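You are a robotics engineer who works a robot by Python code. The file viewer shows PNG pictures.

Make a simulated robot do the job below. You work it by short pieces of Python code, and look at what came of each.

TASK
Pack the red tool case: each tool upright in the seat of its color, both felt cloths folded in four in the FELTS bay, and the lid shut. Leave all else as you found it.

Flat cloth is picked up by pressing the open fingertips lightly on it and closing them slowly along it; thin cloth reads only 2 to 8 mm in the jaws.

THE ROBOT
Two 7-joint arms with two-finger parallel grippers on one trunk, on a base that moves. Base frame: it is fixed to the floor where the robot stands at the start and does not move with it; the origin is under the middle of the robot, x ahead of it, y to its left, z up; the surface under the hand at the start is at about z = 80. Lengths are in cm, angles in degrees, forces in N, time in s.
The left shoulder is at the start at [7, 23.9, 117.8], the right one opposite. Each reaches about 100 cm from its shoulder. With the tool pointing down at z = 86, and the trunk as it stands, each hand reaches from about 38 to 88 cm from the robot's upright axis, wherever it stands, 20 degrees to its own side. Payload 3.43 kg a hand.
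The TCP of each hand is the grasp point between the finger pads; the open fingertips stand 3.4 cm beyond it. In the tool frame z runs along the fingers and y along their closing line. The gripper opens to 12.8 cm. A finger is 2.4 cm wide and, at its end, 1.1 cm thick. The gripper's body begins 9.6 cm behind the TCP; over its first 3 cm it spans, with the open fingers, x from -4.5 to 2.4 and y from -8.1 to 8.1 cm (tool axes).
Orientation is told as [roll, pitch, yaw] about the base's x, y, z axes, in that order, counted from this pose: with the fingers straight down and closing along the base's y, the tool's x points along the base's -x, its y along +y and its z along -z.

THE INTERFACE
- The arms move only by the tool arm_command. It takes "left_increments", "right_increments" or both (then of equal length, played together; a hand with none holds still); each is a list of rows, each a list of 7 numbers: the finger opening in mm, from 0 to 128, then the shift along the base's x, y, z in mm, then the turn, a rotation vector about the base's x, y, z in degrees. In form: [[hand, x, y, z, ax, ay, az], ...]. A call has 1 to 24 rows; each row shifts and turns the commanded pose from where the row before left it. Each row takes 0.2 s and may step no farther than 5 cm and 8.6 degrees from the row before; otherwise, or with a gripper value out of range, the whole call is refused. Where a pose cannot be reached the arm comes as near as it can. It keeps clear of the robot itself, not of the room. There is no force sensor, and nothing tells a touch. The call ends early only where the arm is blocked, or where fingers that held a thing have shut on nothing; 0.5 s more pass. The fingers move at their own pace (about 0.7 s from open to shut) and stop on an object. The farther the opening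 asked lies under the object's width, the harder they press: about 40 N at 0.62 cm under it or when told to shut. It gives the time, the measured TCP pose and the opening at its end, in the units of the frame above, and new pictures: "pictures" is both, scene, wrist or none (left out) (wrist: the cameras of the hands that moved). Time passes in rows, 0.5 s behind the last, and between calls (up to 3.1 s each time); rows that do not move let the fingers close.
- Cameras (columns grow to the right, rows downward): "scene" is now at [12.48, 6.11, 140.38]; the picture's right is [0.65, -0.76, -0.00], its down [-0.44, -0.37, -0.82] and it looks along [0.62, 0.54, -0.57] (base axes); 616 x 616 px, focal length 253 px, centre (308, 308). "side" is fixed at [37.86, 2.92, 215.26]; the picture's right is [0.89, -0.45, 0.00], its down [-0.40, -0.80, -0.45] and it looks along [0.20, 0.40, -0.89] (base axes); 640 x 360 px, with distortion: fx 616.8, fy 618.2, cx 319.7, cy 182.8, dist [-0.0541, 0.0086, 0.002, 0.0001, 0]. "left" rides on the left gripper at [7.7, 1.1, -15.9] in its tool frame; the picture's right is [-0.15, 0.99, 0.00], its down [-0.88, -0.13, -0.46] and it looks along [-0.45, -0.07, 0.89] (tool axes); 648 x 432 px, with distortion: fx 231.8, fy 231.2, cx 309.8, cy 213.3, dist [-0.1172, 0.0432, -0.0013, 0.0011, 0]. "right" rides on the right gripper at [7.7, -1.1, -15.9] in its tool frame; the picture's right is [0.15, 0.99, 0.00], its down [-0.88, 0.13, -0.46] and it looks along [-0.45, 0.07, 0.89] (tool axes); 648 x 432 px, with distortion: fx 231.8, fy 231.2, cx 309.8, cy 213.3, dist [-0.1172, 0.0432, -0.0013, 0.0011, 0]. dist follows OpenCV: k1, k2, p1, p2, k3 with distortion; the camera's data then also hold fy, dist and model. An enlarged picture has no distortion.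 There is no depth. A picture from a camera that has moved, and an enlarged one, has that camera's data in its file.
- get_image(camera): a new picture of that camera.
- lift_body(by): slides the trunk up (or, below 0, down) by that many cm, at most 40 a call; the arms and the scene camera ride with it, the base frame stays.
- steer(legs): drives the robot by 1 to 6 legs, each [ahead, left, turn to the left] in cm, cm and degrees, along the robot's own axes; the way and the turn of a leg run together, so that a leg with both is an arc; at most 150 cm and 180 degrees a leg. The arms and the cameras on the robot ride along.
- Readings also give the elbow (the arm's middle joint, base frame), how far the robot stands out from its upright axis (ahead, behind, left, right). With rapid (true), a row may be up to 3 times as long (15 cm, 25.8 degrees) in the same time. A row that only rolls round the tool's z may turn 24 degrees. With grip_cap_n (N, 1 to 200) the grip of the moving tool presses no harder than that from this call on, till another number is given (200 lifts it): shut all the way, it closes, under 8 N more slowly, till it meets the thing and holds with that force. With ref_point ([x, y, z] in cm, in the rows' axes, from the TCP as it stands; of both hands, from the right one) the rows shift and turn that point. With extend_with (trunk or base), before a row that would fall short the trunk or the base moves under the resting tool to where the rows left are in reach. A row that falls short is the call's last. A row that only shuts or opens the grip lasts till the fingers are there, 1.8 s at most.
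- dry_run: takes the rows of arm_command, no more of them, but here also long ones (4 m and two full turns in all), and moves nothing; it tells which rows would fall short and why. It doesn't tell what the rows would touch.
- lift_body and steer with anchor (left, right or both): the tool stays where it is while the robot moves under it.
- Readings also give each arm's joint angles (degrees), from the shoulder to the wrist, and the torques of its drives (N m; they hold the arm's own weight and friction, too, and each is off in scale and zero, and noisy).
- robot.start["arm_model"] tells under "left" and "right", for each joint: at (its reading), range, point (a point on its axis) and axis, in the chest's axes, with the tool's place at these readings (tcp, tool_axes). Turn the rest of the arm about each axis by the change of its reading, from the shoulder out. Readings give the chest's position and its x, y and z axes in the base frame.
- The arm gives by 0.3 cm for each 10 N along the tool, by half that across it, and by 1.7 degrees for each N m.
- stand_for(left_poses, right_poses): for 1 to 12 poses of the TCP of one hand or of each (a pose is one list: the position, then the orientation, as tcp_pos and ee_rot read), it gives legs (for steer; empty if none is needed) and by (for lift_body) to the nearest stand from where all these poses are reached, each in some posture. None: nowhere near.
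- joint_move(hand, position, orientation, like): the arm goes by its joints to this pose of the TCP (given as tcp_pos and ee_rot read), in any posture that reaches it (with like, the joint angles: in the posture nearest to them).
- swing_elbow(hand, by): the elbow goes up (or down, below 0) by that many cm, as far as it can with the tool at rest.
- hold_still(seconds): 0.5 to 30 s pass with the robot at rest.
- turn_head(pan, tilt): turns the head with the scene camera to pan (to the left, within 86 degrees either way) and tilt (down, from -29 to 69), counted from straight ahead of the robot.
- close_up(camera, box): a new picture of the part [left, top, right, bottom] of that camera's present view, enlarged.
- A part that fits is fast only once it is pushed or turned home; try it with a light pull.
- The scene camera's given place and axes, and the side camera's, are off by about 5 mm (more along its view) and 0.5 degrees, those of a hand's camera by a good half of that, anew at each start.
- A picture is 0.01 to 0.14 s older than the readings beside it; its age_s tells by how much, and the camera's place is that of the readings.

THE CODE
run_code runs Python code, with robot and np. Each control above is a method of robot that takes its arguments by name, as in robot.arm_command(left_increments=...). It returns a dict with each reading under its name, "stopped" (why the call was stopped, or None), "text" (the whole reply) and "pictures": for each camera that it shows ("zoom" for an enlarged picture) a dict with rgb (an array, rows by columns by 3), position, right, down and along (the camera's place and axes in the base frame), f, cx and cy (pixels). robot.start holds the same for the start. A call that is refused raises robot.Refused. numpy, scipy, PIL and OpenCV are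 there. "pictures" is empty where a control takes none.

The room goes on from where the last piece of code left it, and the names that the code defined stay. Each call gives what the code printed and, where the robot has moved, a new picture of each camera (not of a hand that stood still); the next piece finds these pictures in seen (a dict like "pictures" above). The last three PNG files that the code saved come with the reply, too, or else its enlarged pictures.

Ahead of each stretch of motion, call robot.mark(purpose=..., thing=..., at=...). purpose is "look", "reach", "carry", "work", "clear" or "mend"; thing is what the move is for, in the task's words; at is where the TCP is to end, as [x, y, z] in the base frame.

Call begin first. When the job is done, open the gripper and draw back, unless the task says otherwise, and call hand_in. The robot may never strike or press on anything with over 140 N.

Request:
begin()

```text
The code runs in /workdir/runs/start0.
t: 0.0
left_tcp_pos: [41.84, 60.43, 119.06]
left_ee_rot: [0.0, 0.1, -0.1]
left_gripper_width: 12.81
left_joint angles: [115.0, 0.3, 77.1, 97.2, 63.4, 98.3, 77.6]
left_joint torques: [18.11, -4.78, -10.49, -2.09, -0.06, -0.02, -0.09]
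left_elbow: [45.5, 27.3, 136.6]
right_tcp_pos: [52.04, 4.24, 119.98]
right_ee_rot: [0.0, 0.1, 0.1]
right_gripper_width: 12.81
right_joint angles: [119.2, 10.5, -88.4, 91.0, -61.3, 96.0, -97.6]
right_joint torques: [29.41, 2.34, 9.1, -2.61, -0.02, -0.06, -0.03]
right_elbow: [44.3, -28.5, 138.7]
trunk travel left (down, up): [-65.8, 28.2]
robot x, y, heading: [-0.09, 0.06, -0.1]
stands out: [57.0, 30.0, 69.0, 34.0]
chest position: [0.49, 0.14, 117.78]
chest axes: [[1.0, 0.0, -0.0042], [0.0, 1.0, -0.0012], [0.0042, 0.0012, 1.0]]
head pan, tilt: [40.7, 34.8]
at 0 s; pictures: scene, right, left, side
```

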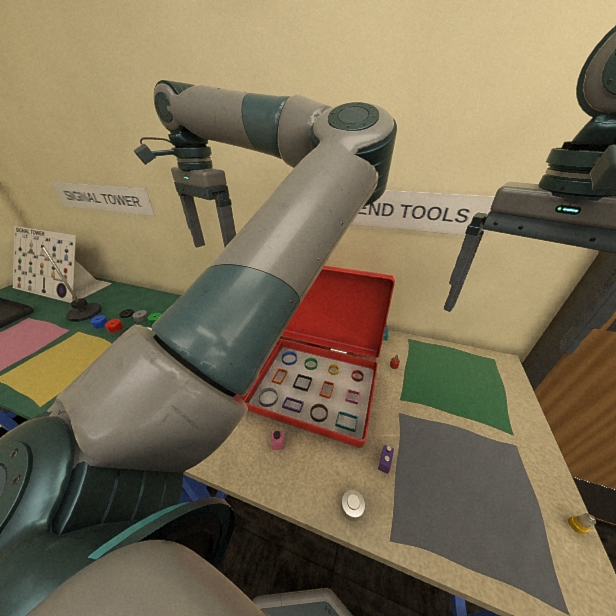

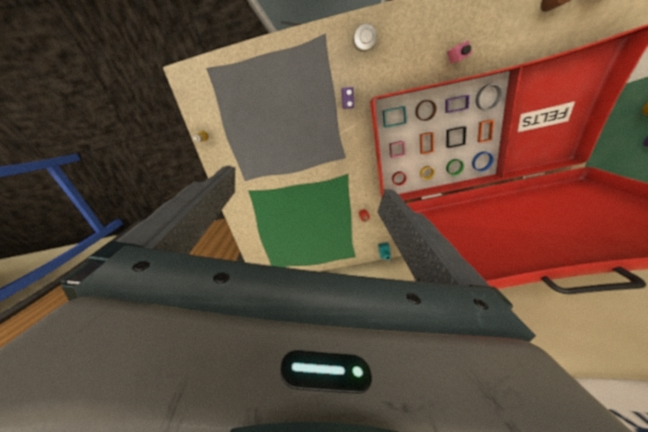

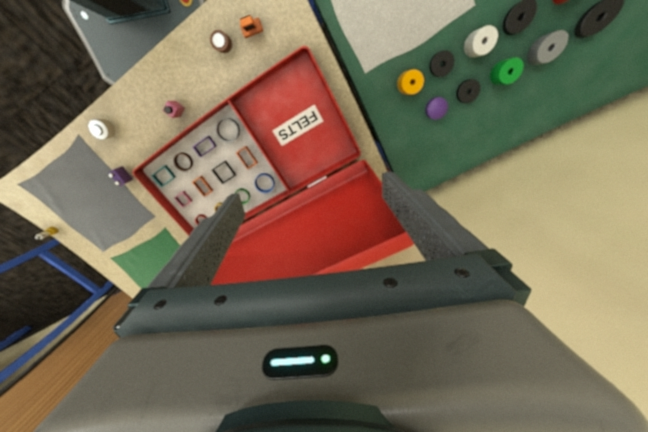

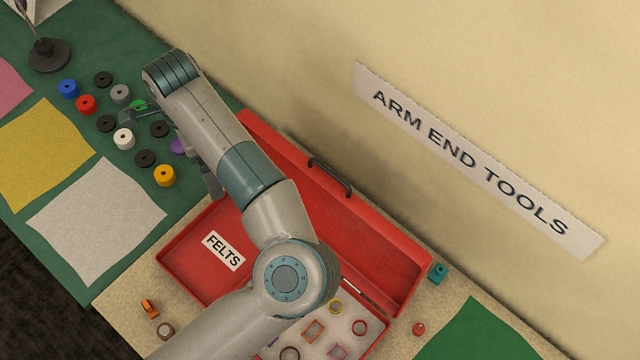

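```python
import numpy as np, cv2
from PIL import Image
print(robot.start.keys())
for k,v in robot.start['pictures'].items():
    print(k,{a:(b if a!='rgb' else b.shape) for a,b in v.items()})
print(robot.start['arm_model'])
z1=robot.close_up(camera='scene',box=[230,260,440,470])
z2=robot.close_up(camera='right',box=[330,10,600,270])
z3=robot.close_up(camera='left',box=[80,0,340,240])
print(z1['text'])
print({a:(b if a!='rgb' else b.shape) for a,b in z1['pictures']['zoom'].items()})
```

```text
dict_keys(['stopped', 'text', 't', 'left_tcp_pos', 'left_ee_rot', 'left_gripper_width', 'left_joint angles', 'left_joint torques', 'left_elbow', 'right_tcp_pos', 'right_ee_rot', 'right_gripper_width', 'right_joint angles', 'right_joint torques', 'right_elbow', 'trunk travel left (down, up)', 'robot x, y, heading', 'stands out', 'chest position', 'chest axes', 'head pan, tilt', 'pictures', 'arm_model'])
scene {'position': array([ 12.48,   6.11, 140.38]), 'right': array([ 0.6527, -0.7576, -0.0019]), 'down': array([-0.4356, -0.3733, -0.8191]), 'along': array([ 0.6198,  0.5354, -0.5737]), 'f': 253.2, 'cx': 308.0, 'cy': 308.0, 'age_s': 0.092, 'rgb': (616, 616, 3)}
right {'position': array([ 44.32,   3.02, 135.94]), 'right': array([-0.1463,  0.9892, -0.001 ]), 'down': array([0.8809, 0.1308, 0.455 ]), 'along': array([ 0.4502,  0.0657, -0.8906]), 'f': 231.8, 'cx': 309.8, 'cy': 213.3, 'fy': 231.2, 'dist': array([-0.1172,  0.0432, -0.0013,  0.0011,  0.    ]), 'model': 'radial', 'age_s': 0.075, 'rgb': (432, 648, 3)}
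left {'position': array([ 34.25,  61.64, 134.97]), 'right': array([ 1.494e-01,  9.888e-01, -7.000e-04]), 'down': array([ 0.8806, -0.1328,  0.4549]), 'along': array([ 0.4497, -0.0686, -0.8905]), 'f': 231.8, 'cx': 309.8, 'cy': 213.3, 'fy': 231.2, 'dist': array([-0.1172,  0.0432, -0.0013,  0.0011,  0.    ]), 'model': 'radial', 'age_s': 0.081, 'rgb': (432, 648, 3)}
side {'position': array([ 37.86,   2.92, 215.26]), 'right': array([ 0.894, -0.448,  0.   ]), 'down': array([-0.4005, -0.7993, -0.4481]), 'along': array([ 0.2007,  0.4006, -0.894 ]), 'f': 616.8, 'cx': 319.7, 'cy': 182.8, 'fy': 618.2, 'dist': array([-0.0541,  0.0086,  0.002 ,  0.0001,  0.    ]), 'model': 'radial', 'age_s': 0.099, 'rgb': (360, 640, 3)}
{'left': {'at': [115.04, 0.27, 77.13, 97.2, 63.44, 98.34, 77.57], 'range': [[-66.0, 170.0], [-23.0, 147.0], [-147.0, 147.0], [2.0, 144.0], [-164.0, 164.0], [-115.0, 115.0], [-172.0, 172.0]], 'point': [[6.51, 16.19, 0.08], [6.51, 23.81, 0.09], [18.13, 23.86, 5.58], [44.92, 27.17, 19.04], [45.52, 37.99, 22.07], [40.68, 60.11, 25.4], [40.71, 60.12, 19.9]], 'axis': [[0.0, -1.0, -0.0012], [-0.4271, -0.001, 0.9042], [-0.9042, -0.0042, -0.4271], [-0.4154, -0.2238, 0.8817], [0.2118, -0.9664, -0.1455], [-0.977, -0.2131, -0.0072], [-0.007, -0.002, 1.0]], 'slides': [False, False, False, False, False, False, False], 'tcp': [40.84, 60.16, 1.8], 'tool_axes': [[-1.0, 0.0022, -0.007], [0.0022, 1.0, 0.002], [0.007, 0.002, -1.0]]}, 'right': {'at': [119.16, 10.5, -88.35, 90.96, -61.25, 96.03, -97.62], 'range': [[-66.0, 170.0], [-23.0, 147.0], [-147.0, 147.0], [2.0, 144.0], [-164.0, 164.0], [-115.0, 115.0], [-172.0, 172.0]], 'point': [[6.51, -16.46, 0.04], [6.51, -24.08, 0.04], [17.52, -26.43, 6.24], [43.68, -28.7, 21.08], [47.88, -18.63, 23.82], [50.86, 3.93, 26.28], [50.9, 3.94, 20.78]],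 'axis': [[0.0, -1.0, -0.0012], [0.4909, 0.001, -0.8712], [0.8566, -0.1828, 0.4825], [-0.4953, -0.0293, 0.8683], [0.1301, 0.9857, 0.1075], [-0.9913, 0.1316, -0.0071], [0.0073, 0.0014, -1.0]], 'slides': [False, False, False, False, False, False, False], 'tcp': [51.03, 3.97, 2.68], 'tool_axes': [[-1.0, -0.0009, -0.0073], [-0.0009, 1.0, 0.0014], [0.0073, 0.0014, -1.0]]}}
2.93 times; it has an f, cx and cy of its own
{'position': array([ 12.48,   6.11, 140.38]), 'right': array([ 0.6527, -0.7576, -0.0019]), 'down': array([-0.4356, -0.3733, -0.8191]), 'along': array([ 0.6198,  0.5354, -0.5737]), 'f': 742.8, 'cx': 228.8, 'cy': 140.8, 'age_s': 0.092, 'rgb': (616, 616, 3)}
at 0 s; pictures: 002_zoom.png, 003_zoom.png, 004_zoom.png
```

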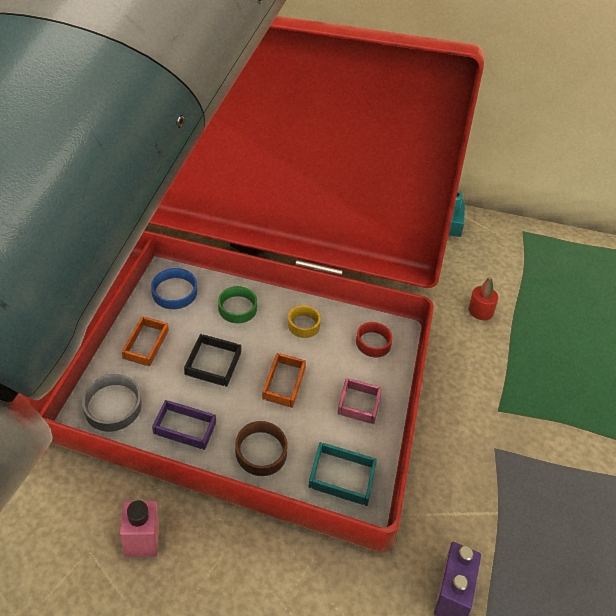

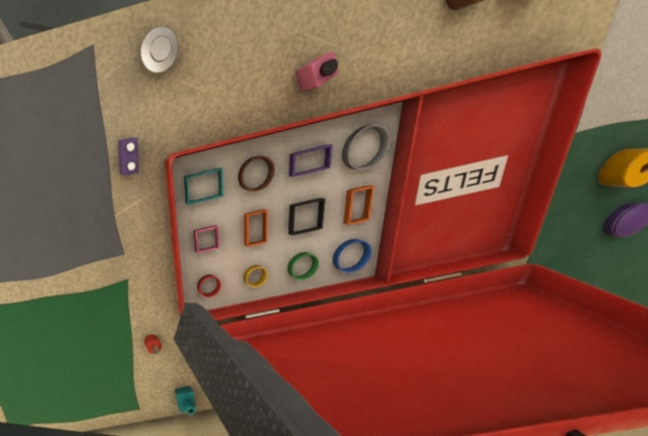

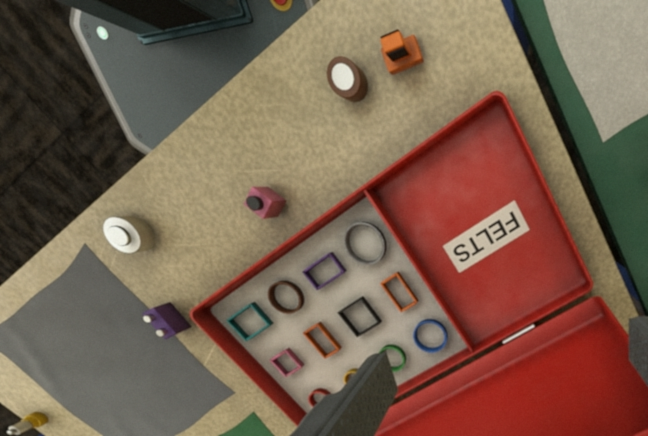

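```python
def sv(p,name):
    Image.fromarray(p['rgb']).save(name)
Z={}
def zoom(cam,box,key=None):
    r=robot.close_up(camera=cam,box=box)
    p=r['pictures']['zoom']
    if key: Z[key]=p
    return p
S0=robot.start['pictures']
a=zoom('scene',[250,330,380,460],'seats_s')
b=zoom('right',[370,65,520,195],'seats_r')
c=zoom('left',[140,100,290,235],'seats_l')
```

```text
at 0 s; pictures: 005_zoom.png, 006_zoom.png, 007_zoom.png
```

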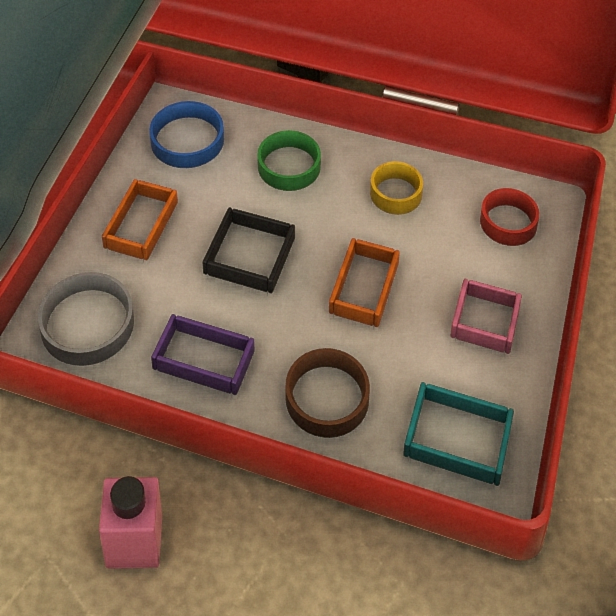

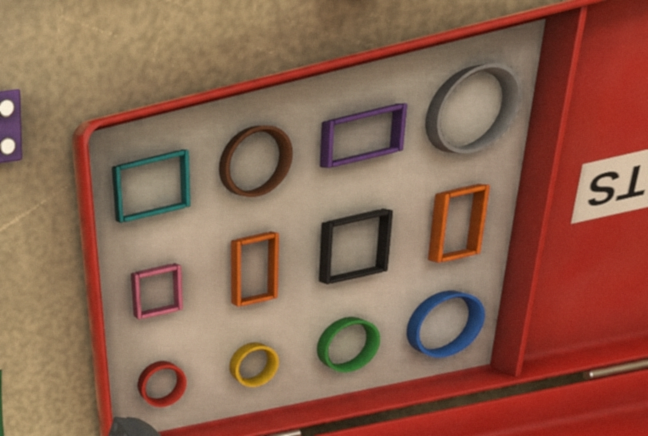

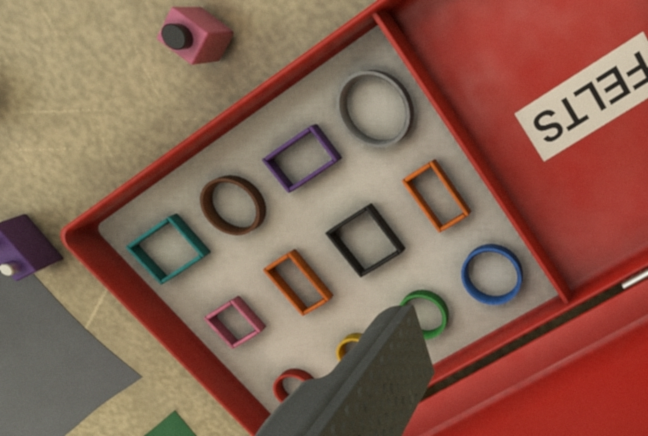

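```python
a=zoom('side',[90,200,330,360],'side_l')
b=zoom('side',[290,220,530,360],'side_r')
c=zoom('side',[150,60,470,300],'side_lid')
```

```text
at 0 s; pictures: 008_zoom.png, 009_zoom.png, 010_zoom.png
```

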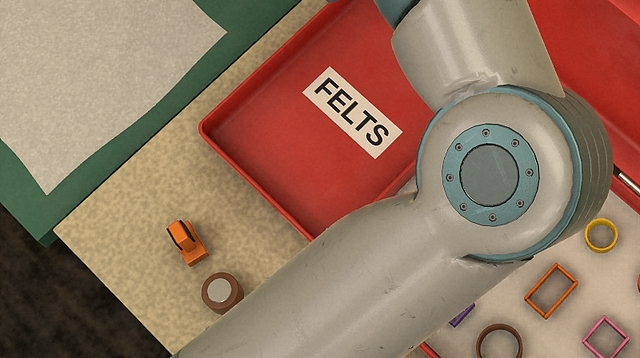

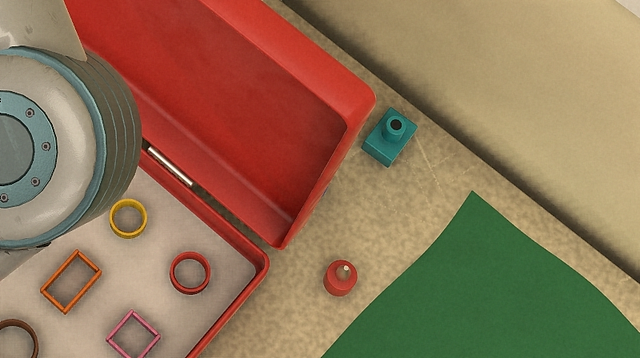

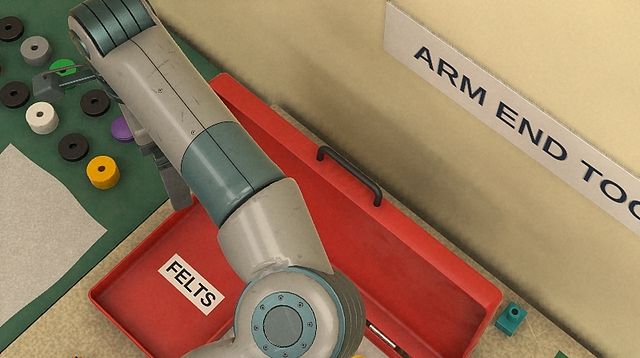

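```python
def camK(p):
    K=np.array([[p['f'],0,p['cx']],[0,p.get('fy',p['f']),p['cy']],[0,0,1.]])
    d=np.array(p.get('dist',np.zeros(5)),float)
    R=np.array([p['right'],p['down'],p['along']],float)
    u,s,vt=np.linalg.svd(R); R=u@vt
    return K,d,R,np.array(p['position'],float)
def proj(p,P):
    K,d,R,C=camK(p)
    P=np.asarray(P,float); sh=P.shape[:-1]
    X=(P.reshape(-1,3)-C)@R.T
    x=X[:,0]/X[:,2]; y=X[:,1]/X[:,2]
    r2=x*x+y*y
    k=1+d[0]*r2+d[1]*r2**2+d[4]*r2**3
    xd=x*k+2*d[2]*x*y+d[3]*(r2+2*x*x); yd=y*k+d[2]*(r2+2*y*y)+2*d[3]*x*y
    uv=np.stack([K[0,0]*xd+K[0,2],K[1,1]*yd+K[1,2]],-1)
    uv[X[:,2]<=0]=-1e4
    return uv.reshape(sh+(2,))
def ray(p,uv):
    K,d,R,C=camK(p)
    xy=cv2.undistortPointsIter(np.array(uv,float).reshape(1,1,2),K,d,None,None,(3,100,1e-10)).ravel()
    v=R.T@np.array([xy[0],xy[1],1.]); return C,v/np.linalg.norm(v)
def onz(p,uv,z):
    C,v=ray(p,uv); return C+v*(z-C[2])/v[2]
def tri(obs):
    A=np.zeros((3,3));b=np.zeros(3);rs=[]
    for p,uv in obs:
        C,v=ray(p,uv); M=np.eye(3)-np.outer(v,v);A+=M;b+=M@C;rs.append((C,v))
    X=np.linalg.solve(A,b)
    return X,[round(float(np.linalg.norm(np.cross(X-C,v))),2) for C,v in rs]
def top(p,z,xr,yr,s=10,grid=10):
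    # picture: up=+x, left=+y
    xs=xr[1]-(np.arange(int((xr[1]-xr[0])*s))+.5)/s; ys=yr[1]-(np.arange(int((yr[1]-yr[0])*s))+.5)/s
    X,Y=np.meshgrid(xs,ys,indexing='ij')
    uv=proj(p,np.stack([X,Y,np.full_like(X,z)],-1)).astype(np.float32)
    im=cv2.remap(p['rgb'],uv[...,0],uv[...,1],cv2.INTER_CUBIC)
    if grid:
        for x in np.arange(np.ceil(xr[0]/grid)*grid,xr[1],grid):
            r=int((xr[1]-x)*s); cv2.line(im,(0,r),(8,r),(255,255,0),1); cv2.putText(im,'%g'%x,(10,r+4),0,0.4,(255,255,0),1)
            for y in np.arange(np.ceil(yr[0]/grid)*grid,yr[1],grid):
                c=int((yr[1]-y)*s); cv2.drawMarker(im,(c,r),(255,255,255),cv2.MARKER_CROSS,6,1)
        for y in np.arange(np.ceil(yr[0]/grid)*grid,yr[1],grid):
            c=int((yr[1]-y)*s); cv2.putText(im,'%g'%y,(c-8,12),0,0.4,(255,255,0),1)
    return im
def save(im,name): Image.fromarray(im).save(name)
np.set_printoptions(precision=2,suppress=True)
# seat centres (rim top approx)
sc=dict(grey=(86,312),brown=(328,386),teal=(460,423),red=(510,210),blue=(186,128),pink=(487,308))
rr=dict(grey=(476,106),brown=(256,158),teal=(151,183),red=(162,382),blue=(449,323),pink=(158,289))
ll=dict(grey=(374,104),brown=(229,203),teal=(163,247),blue=(491,272),pink=(232,320))
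for k in sc:
    o=[(Z['seats_s'],sc[k]),(Z['seats_r'],rr[k])]
    if k in ll:o.append((Z['seats_l'],ll[k]))
    print(k,tri(o))
for c in ['scene','right','side']:
    save(top(S0[c],80,(10,110),(-60,90),6),'top_%s.png'%c)
```

```text
grey (array([37.41, 42.31, 81.41]), [0.26, 0.27, 0.15])
brown (array([42.68, 28.9 , 81.42]), [0.36, 0.36, 0.21])
teal (array([45.3 , 22.24, 81.51]), [0.49, 0.4, 0.28])
red (array([58.35, 26.95, 83.24]), [0.11, 0.11])
blue (array([51.21, 47.73, 81.67]), [0.3, 0.19, 0.16])
pink (array([52.22, 25.05, 81.44]), [0.54, 0.35, 0.31])
at 0 s; pictures: top_scene.png, top_right.png, top_side.png
```

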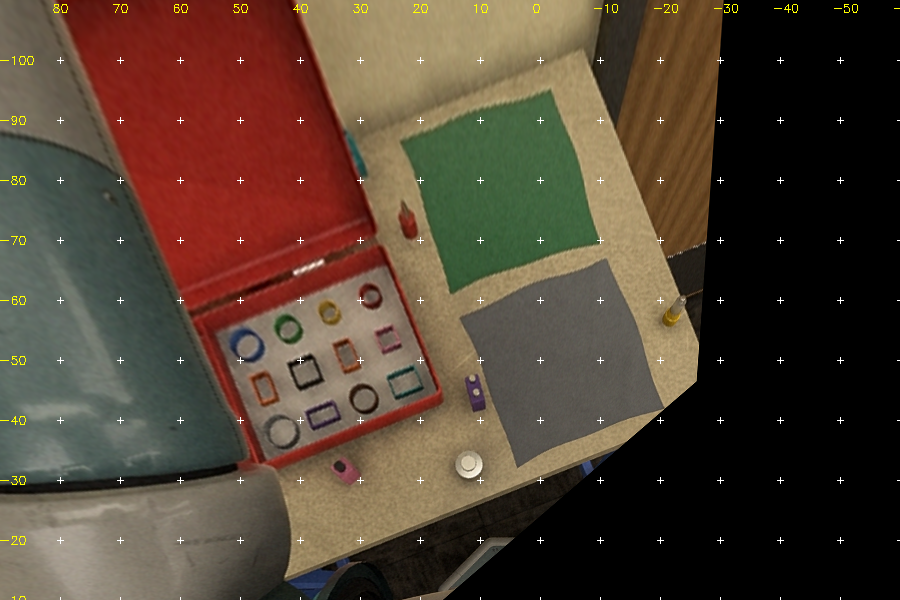

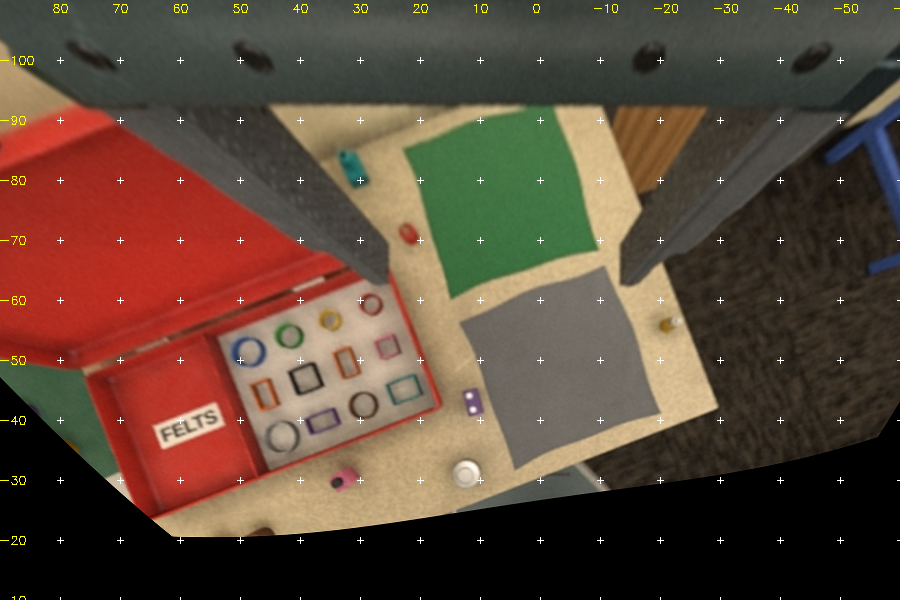

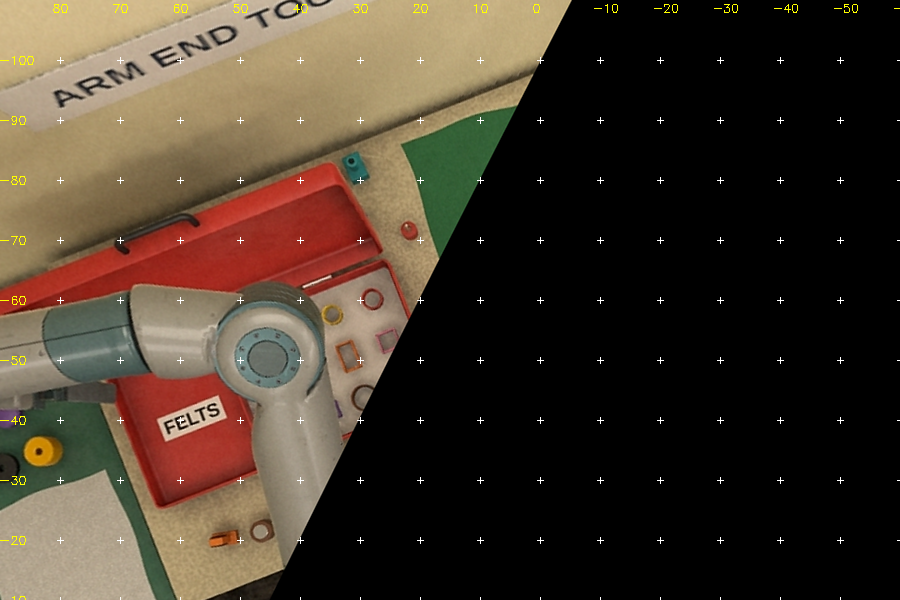

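```python
a=zoom('scene',[280,315,360,395],'gap_s')
b=zoom('right',[420,150,600,270],'gap_r')
c=zoom('left',[230,130,420,260],'gap_l')
```

```text
at 0 s; pictures: 011_zoom.png, 012_zoom.png, 013_zoom.png
```

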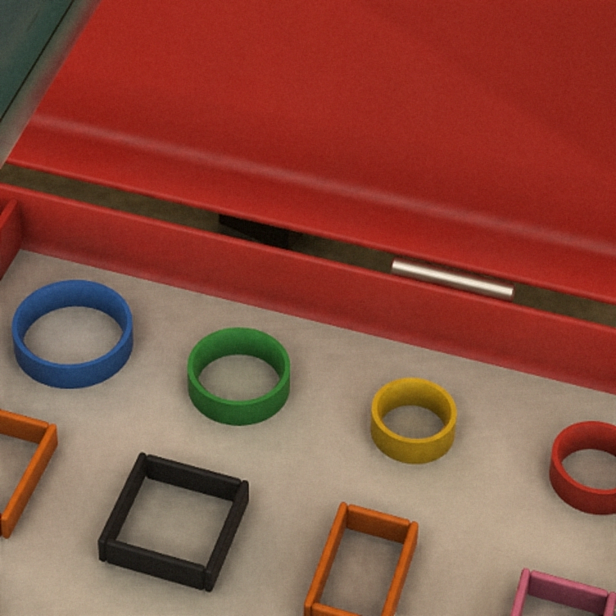

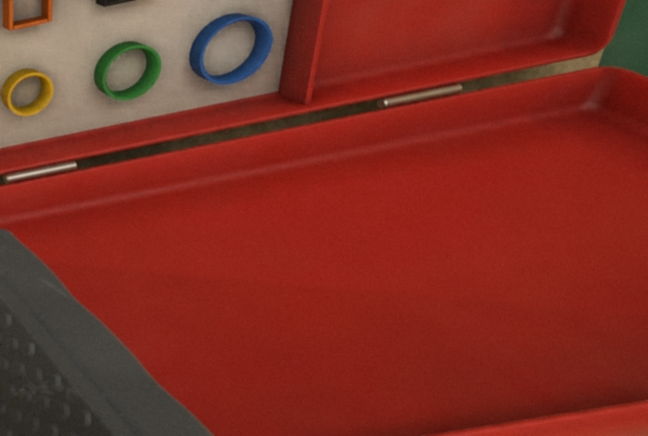

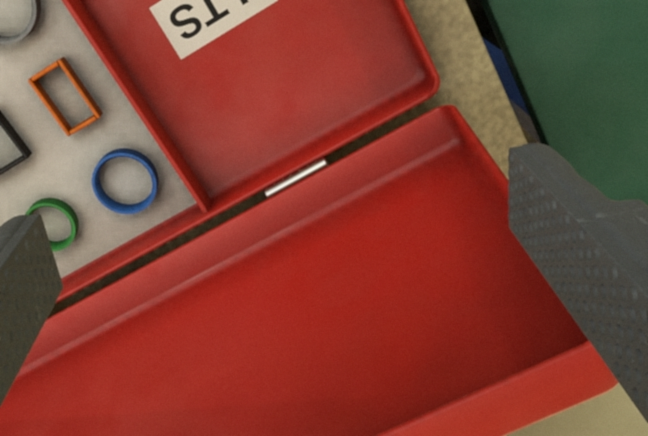

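```python
a=zoom('scene',[330,430,430,530],'t1_s')
b=zoom('scene',[516,466,616,566],'t2_s')
c=zoom('left',[180,0,300,80],'t3_l')
```

```text
at 0 s; pictures: 014_zoom.png, 015_zoom.png, 016_zoom.png
```

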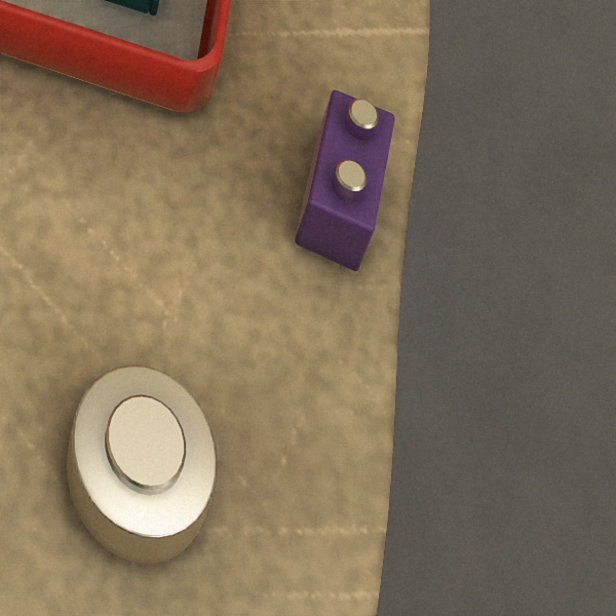

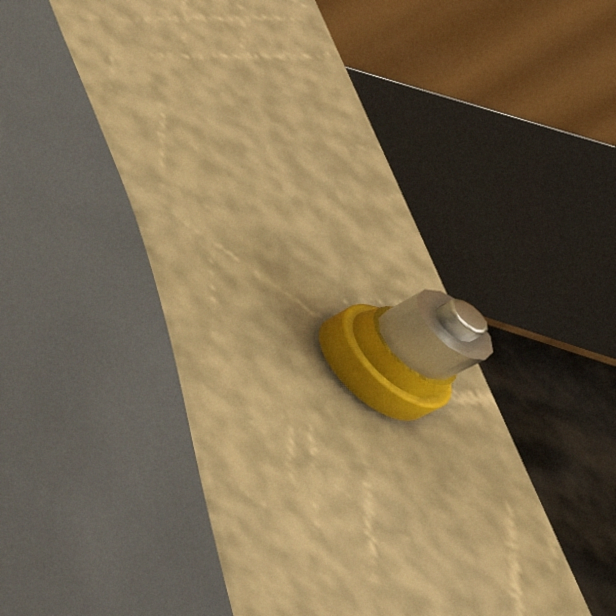

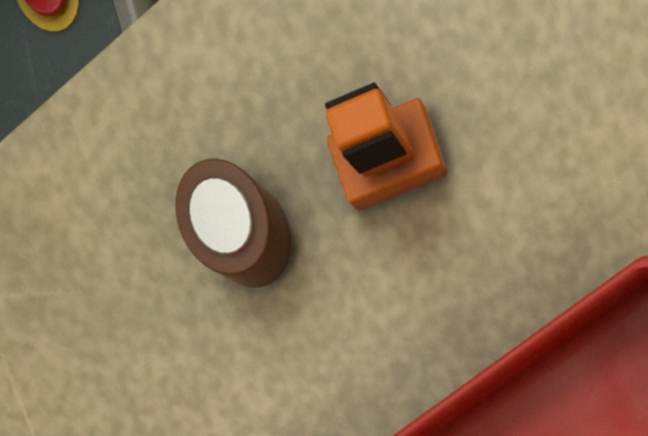

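```python
print('black', onz(Z['gap_s'],(290,248),80), onz(Z['gap_s'],(220,225),80))
a=zoom('scene',[320,250,420,380],'lid_s')
b=zoom('side',[370,235,460,335],'lid_side')
c=zoom('side',[220,90,380,210],'lid_side2')
```

```text
black [62.23 44.79 80.  ] [61.34 48.09 80.  ]
at 0 s; pictures: 017_zoom.png, 018_zoom.png, 019_zoom.png
```

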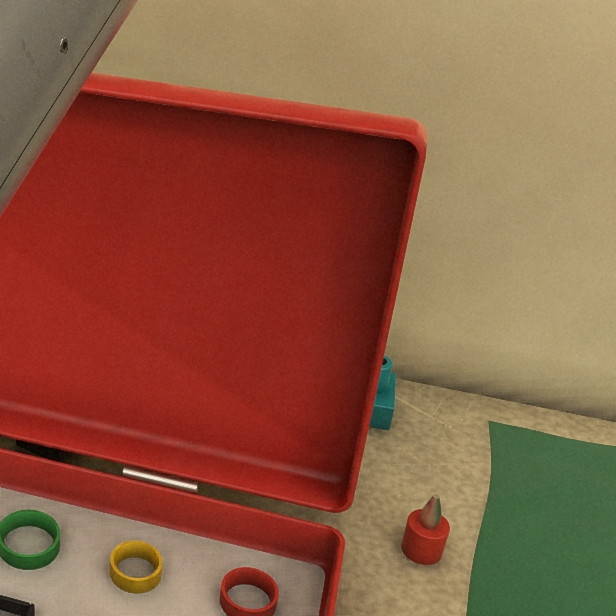

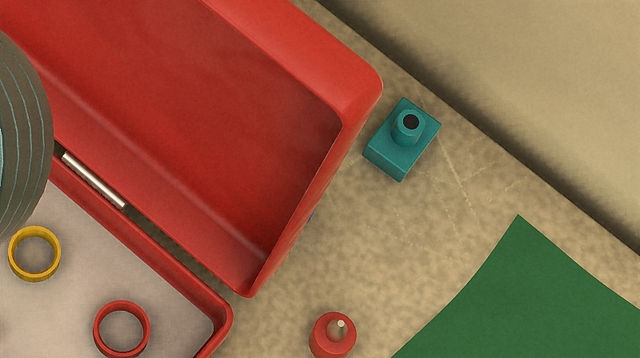

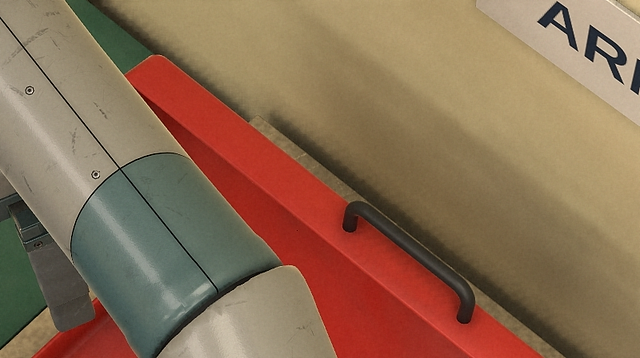

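```python
TH=np.radians(21.5)
def uvf(P,th=None):
    th=TH if th is None else th
    P=np.asarray(P,float);c,s=np.cos(th),np.sin(th)
    return np.stack([c*P[...,0]+s*P[...,1],-s*P[...,0]+c*P[...,1],P[...,2]],-1)
def xyf(U,th=None):
    th=TH if th is None else th
    return uvf(U,-th)
def T(name,obs):
    X,r=tri(obs); print(name,X,uvf(X),r); return X
T('lid top rim corner',[(Z['lid_s'],(422,145)),(Z['lid_side'],(346,127))])
T('lid bottom rim corner',[(Z['lid_s'],(347,510)),(Z['lid_side'],(248,295))])
T('hinge r end',[(Z['lid_s'],(197,486)),(Z['lid_side'],(124,205)),(Z['gap_r'],(6,179))])
T('hinge l end',[(Z['lid_s'],(123,470)),(Z['lid_side'],(64,155)),(Z['gap_r'],(77,166))])
T('hinge2 r end',[(Z['gap_l'],(266,193)),(Z['gap_r'],(385,103))])
T('hinge2 l end',[(Z['gap_l'],(326,161)),(Z['gap_r'],(462,88))])
T('green corner',[(Z['lid_s'],(489,422)),(Z['lid_side'],(518,214))])
T('red tip',[(Z['lid_s'],(435,496)),(Z['lid_side'],(341,324))])
T('teal top',[(Z['lid_s'],(384,361)),(Z['lid_side'],(411,121))])
T('case FR corner',[(Z['seats_s'],(537,522)),(Z['seats_r'],(83,126)),(Z['seats_l'],(66,236))])
print(uvf(onz(Z['lid_side'],(450,110),80)),uvf(onz(Z['lid_side'],(639,253),80)),uvf(onz(Z['lid_side2'],(258,115),80)))
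save(top(S0['left'],80,(0,100),(-40,110),6),'top_left.png')
```

```text
lid top rim corner [ 70.42  26.69 108.72] [ 75.3   -0.98 108.72] [0.17, 0.17]
lid bottom rim corner [67.33 25.5  84.04] [71.99 -0.95 84.04] [0.05, 0.05]
hinge r end [62.91 33.91 83.9 ] [70.96  8.49 83.9 ] [0.09, 0.42, 0.47]
hinge l end [61.03 38.46 84.  ] [70.88 13.42 84.  ] [0.06, 0.5, 0.45]
hinge2 r end [52.92 58.32 83.94] [70.62 34.86 83.94] [0.06, 0.06]
hinge2 l end [51.12 62.87 84.08] [70.61 39.76 84.08] [0.07, 0.07]
green corner [85.88 23.03 80.31] [ 88.34 -10.04  80.31] [0.02, 0.02]
red tip [71.18 21.44 84.98] [74.08 -6.14 84.98] [0.02, 0.02]
teal top [81.51 30.23 85.03] [86.92 -1.75 85.03] [0.07, 0.07]
case FR corner [42.8  16.25 82.87] [45.77 -0.57 82.87] [0.38, 0.59, 0.37]
[91.16 -2.74 80.  ] [ 91.47 -17.11  80.  ] [91.44 52.27 80.  ]
at 0 s; pictures: top_left.png
```

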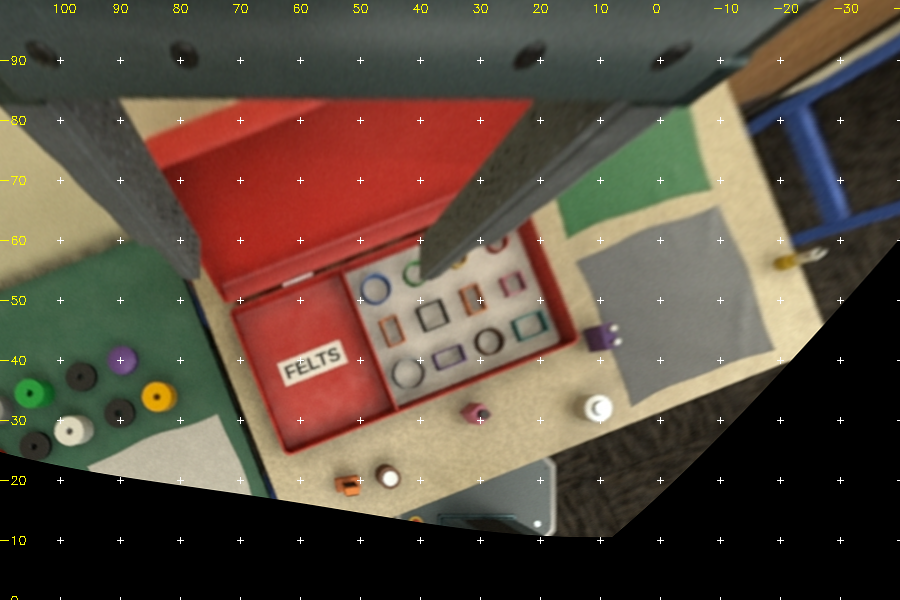

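```python
import time
a=zoom('left',[0,0,260,170],'base_l')
b=zoom('right',[150,0,420,120],'base_r')
c=zoom('scene',[130,430,500,616],'base_s')
def P(u,v,z,yaw=0,pitch=0):
    p=xyf([u,v,z]); return [float(p[0]),float(p[1]),z,0,pitch,21.5+yaw]
for name,L,R in [('front tools',[P(37,40,86),P(36,34,86),P(40,18,86),P(50,25,87),P(65,25,87)],[P(34,-1,86),P(44,-6,86),P(45,-40,86),P(74,-6,86),P(50,25,87),P(65,5,87)]),
   ('back',[P(86,45,86,0,-15),P(76,20,86)],[P(86,-2,86,0,-15)]),]:
    print(name,robot.stand_for(left_poses=L,right_poses=R)['text'])
```

```text
front tools legs: [[7.5, 0.0, 0.0], [0.0, 0.0, 30.0]]
by: 10.0
back legs: [[22.5, 15.0, 0.0]]
by: 0.0
at 0 s; pictures: scene, side, 020_zoom.png, 021_zoom.png, 022_zoom.png
```

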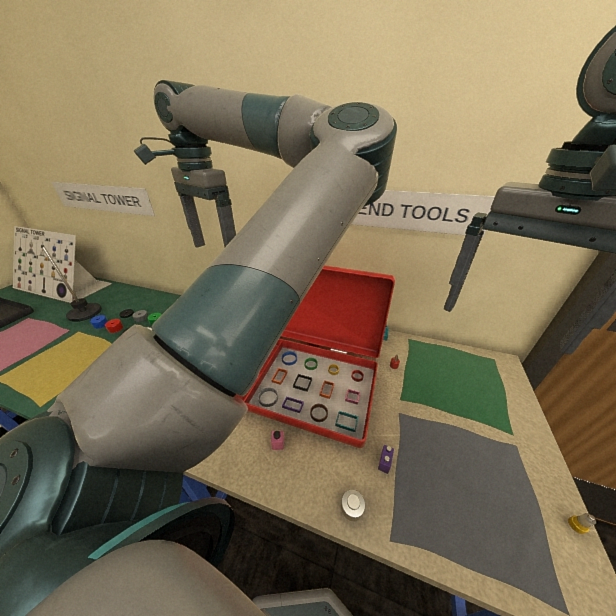

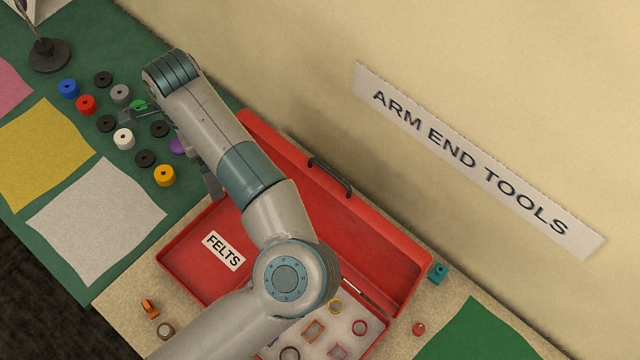

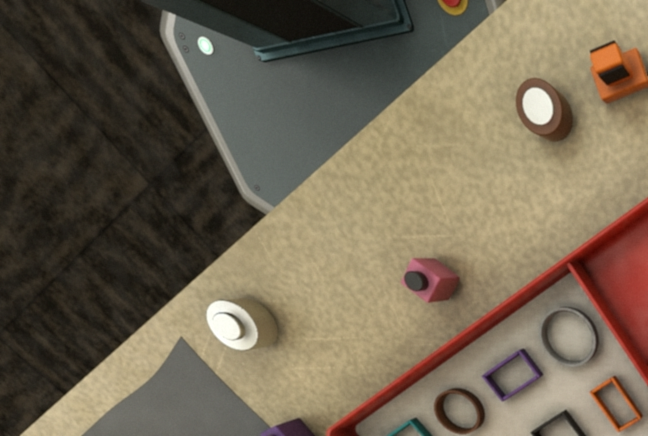

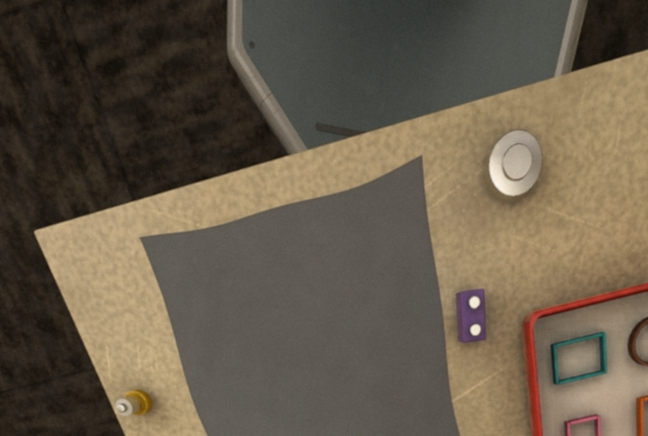

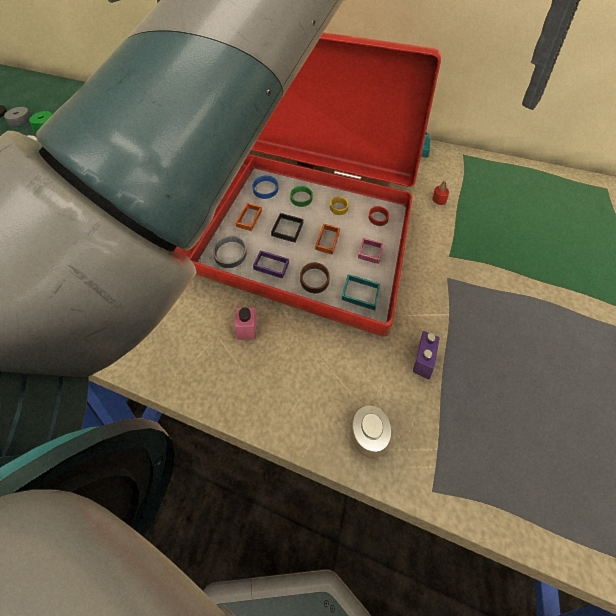

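```python
CUR=dict(S0)  # latest full pictures, for camera poses
LOG=[]
def zat(cam,Pw,field=None,mag=6,key=None):
    p=CUR[cam]; H,W=p['rgb'].shape[:2]
    uv=proj(p,np.array(Pw,float))
    w=W/mag
    if field is not None:
        d=np.dot(np.array(Pw)-p['position'],p['along']); w=max(field*p['f']/d*W/H,W/8)
    h=w*H/W
    l=float(np.clip(uv[0]-w/2,0,W-w)); t=float(np.clip(uv[1]-h/2,0,H-h))
    q=zoom(cam,[int(round(l)),int(round(t)),int(round(l+w)),int(round(t+h))])
    q['cam']=cam
    if key: Z[key]=q
    return q
def crop(p,Pw,half=110,scale=2):
    # virtual cropped, enlarged picture with its own camera data
    uv=proj(p,np.array(Pw,float)); x0=int(round(uv[0]))-half; y0=int(round(uv[1]))-half
    M=np.array([[scale,0,-x0*scale+(scale-1)/2],[0,scale,-y0*scale+(scale-1)/2]],float)
    im=cv2.warpAffine(p['rgb'],M,(int(2*half*scale),int(2*half*scale)),flags=cv2.INTER_CUBIC)
    q=dict(p); q['rgb']=im; q['f']=p['f']*scale
    if 'fy' in p:q['fy']=p['fy']*scale
    q['cx']=p['cx']*scale+M[0,2]; q['cy']=p['cy']*scale+M[1,2]
    return q
def sheet(ps,name,cols=3,labels=None):
    ims=[p['rgb'] if isinstance(p,dict) else p for p in ps]
    h=max(i.shape[0] for i in ims); w=max(i.shape[1] for i in ims)
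    rows=(len(ims)+cols-1)//cols
    out=np.zeros((rows*h,min(cols,len(ims))*w,3),np.uint8)
    for k,i in enumerate(ims):
        r,c=divmod(k,cols); out[r*h:r*h+i.shape[0],c*w:c*w+i.shape[1]]=i
        if labels: cv2.putText(out,str(labels[k]),(c*w+4,r*h+14),0,0.5,(255,255,0),1)
    save(out,name)
rough=dict(pink=(30.8,31.5,82),silver=(32,11.5,82),purple=(44,10.6,82),yellow=(55.3,-20,82),red=(71,21.5,82),teal=(81,30.3,82),brown=(21.3,45.8,82),orange=(20,51.5,82))
t0=time.time()
cams=dict(pink=['scene','right','left'],silver=['scene','right','left'],purple=['scene','right','left'],yellow=['scene','right','left'],red=['scene','right','side'],teal=['scene','right','side'],brown=['left','side'],orange=['left','side'])
for k,cs in cams.items():
    for c in cs: zat(c,rough[k],key='0_%s_%s'%(k,c))
print(time.time()-t0)
def views(names,pre='0'):
    out=[];lab=[]
    for k in names:
        for c in cams[k]:
            out.append(crop(Z['%s_%s_%s'%(pre,k,c)],rough[k],100,2)); lab.append(k+' '+c)
    return out,lab
o,l=views(['pink','silver','purple']); sheet(o,'a.png',3,l)
o,l=views(['yellow','red','teal']); sheet(o,'b.png',3,l)
o,l=views(['brown','orange']); sheet(o,'c.png',2,l)
```

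```text
6.748442888259888
at 0 s; pictures: a.png, b.png, c.png
```

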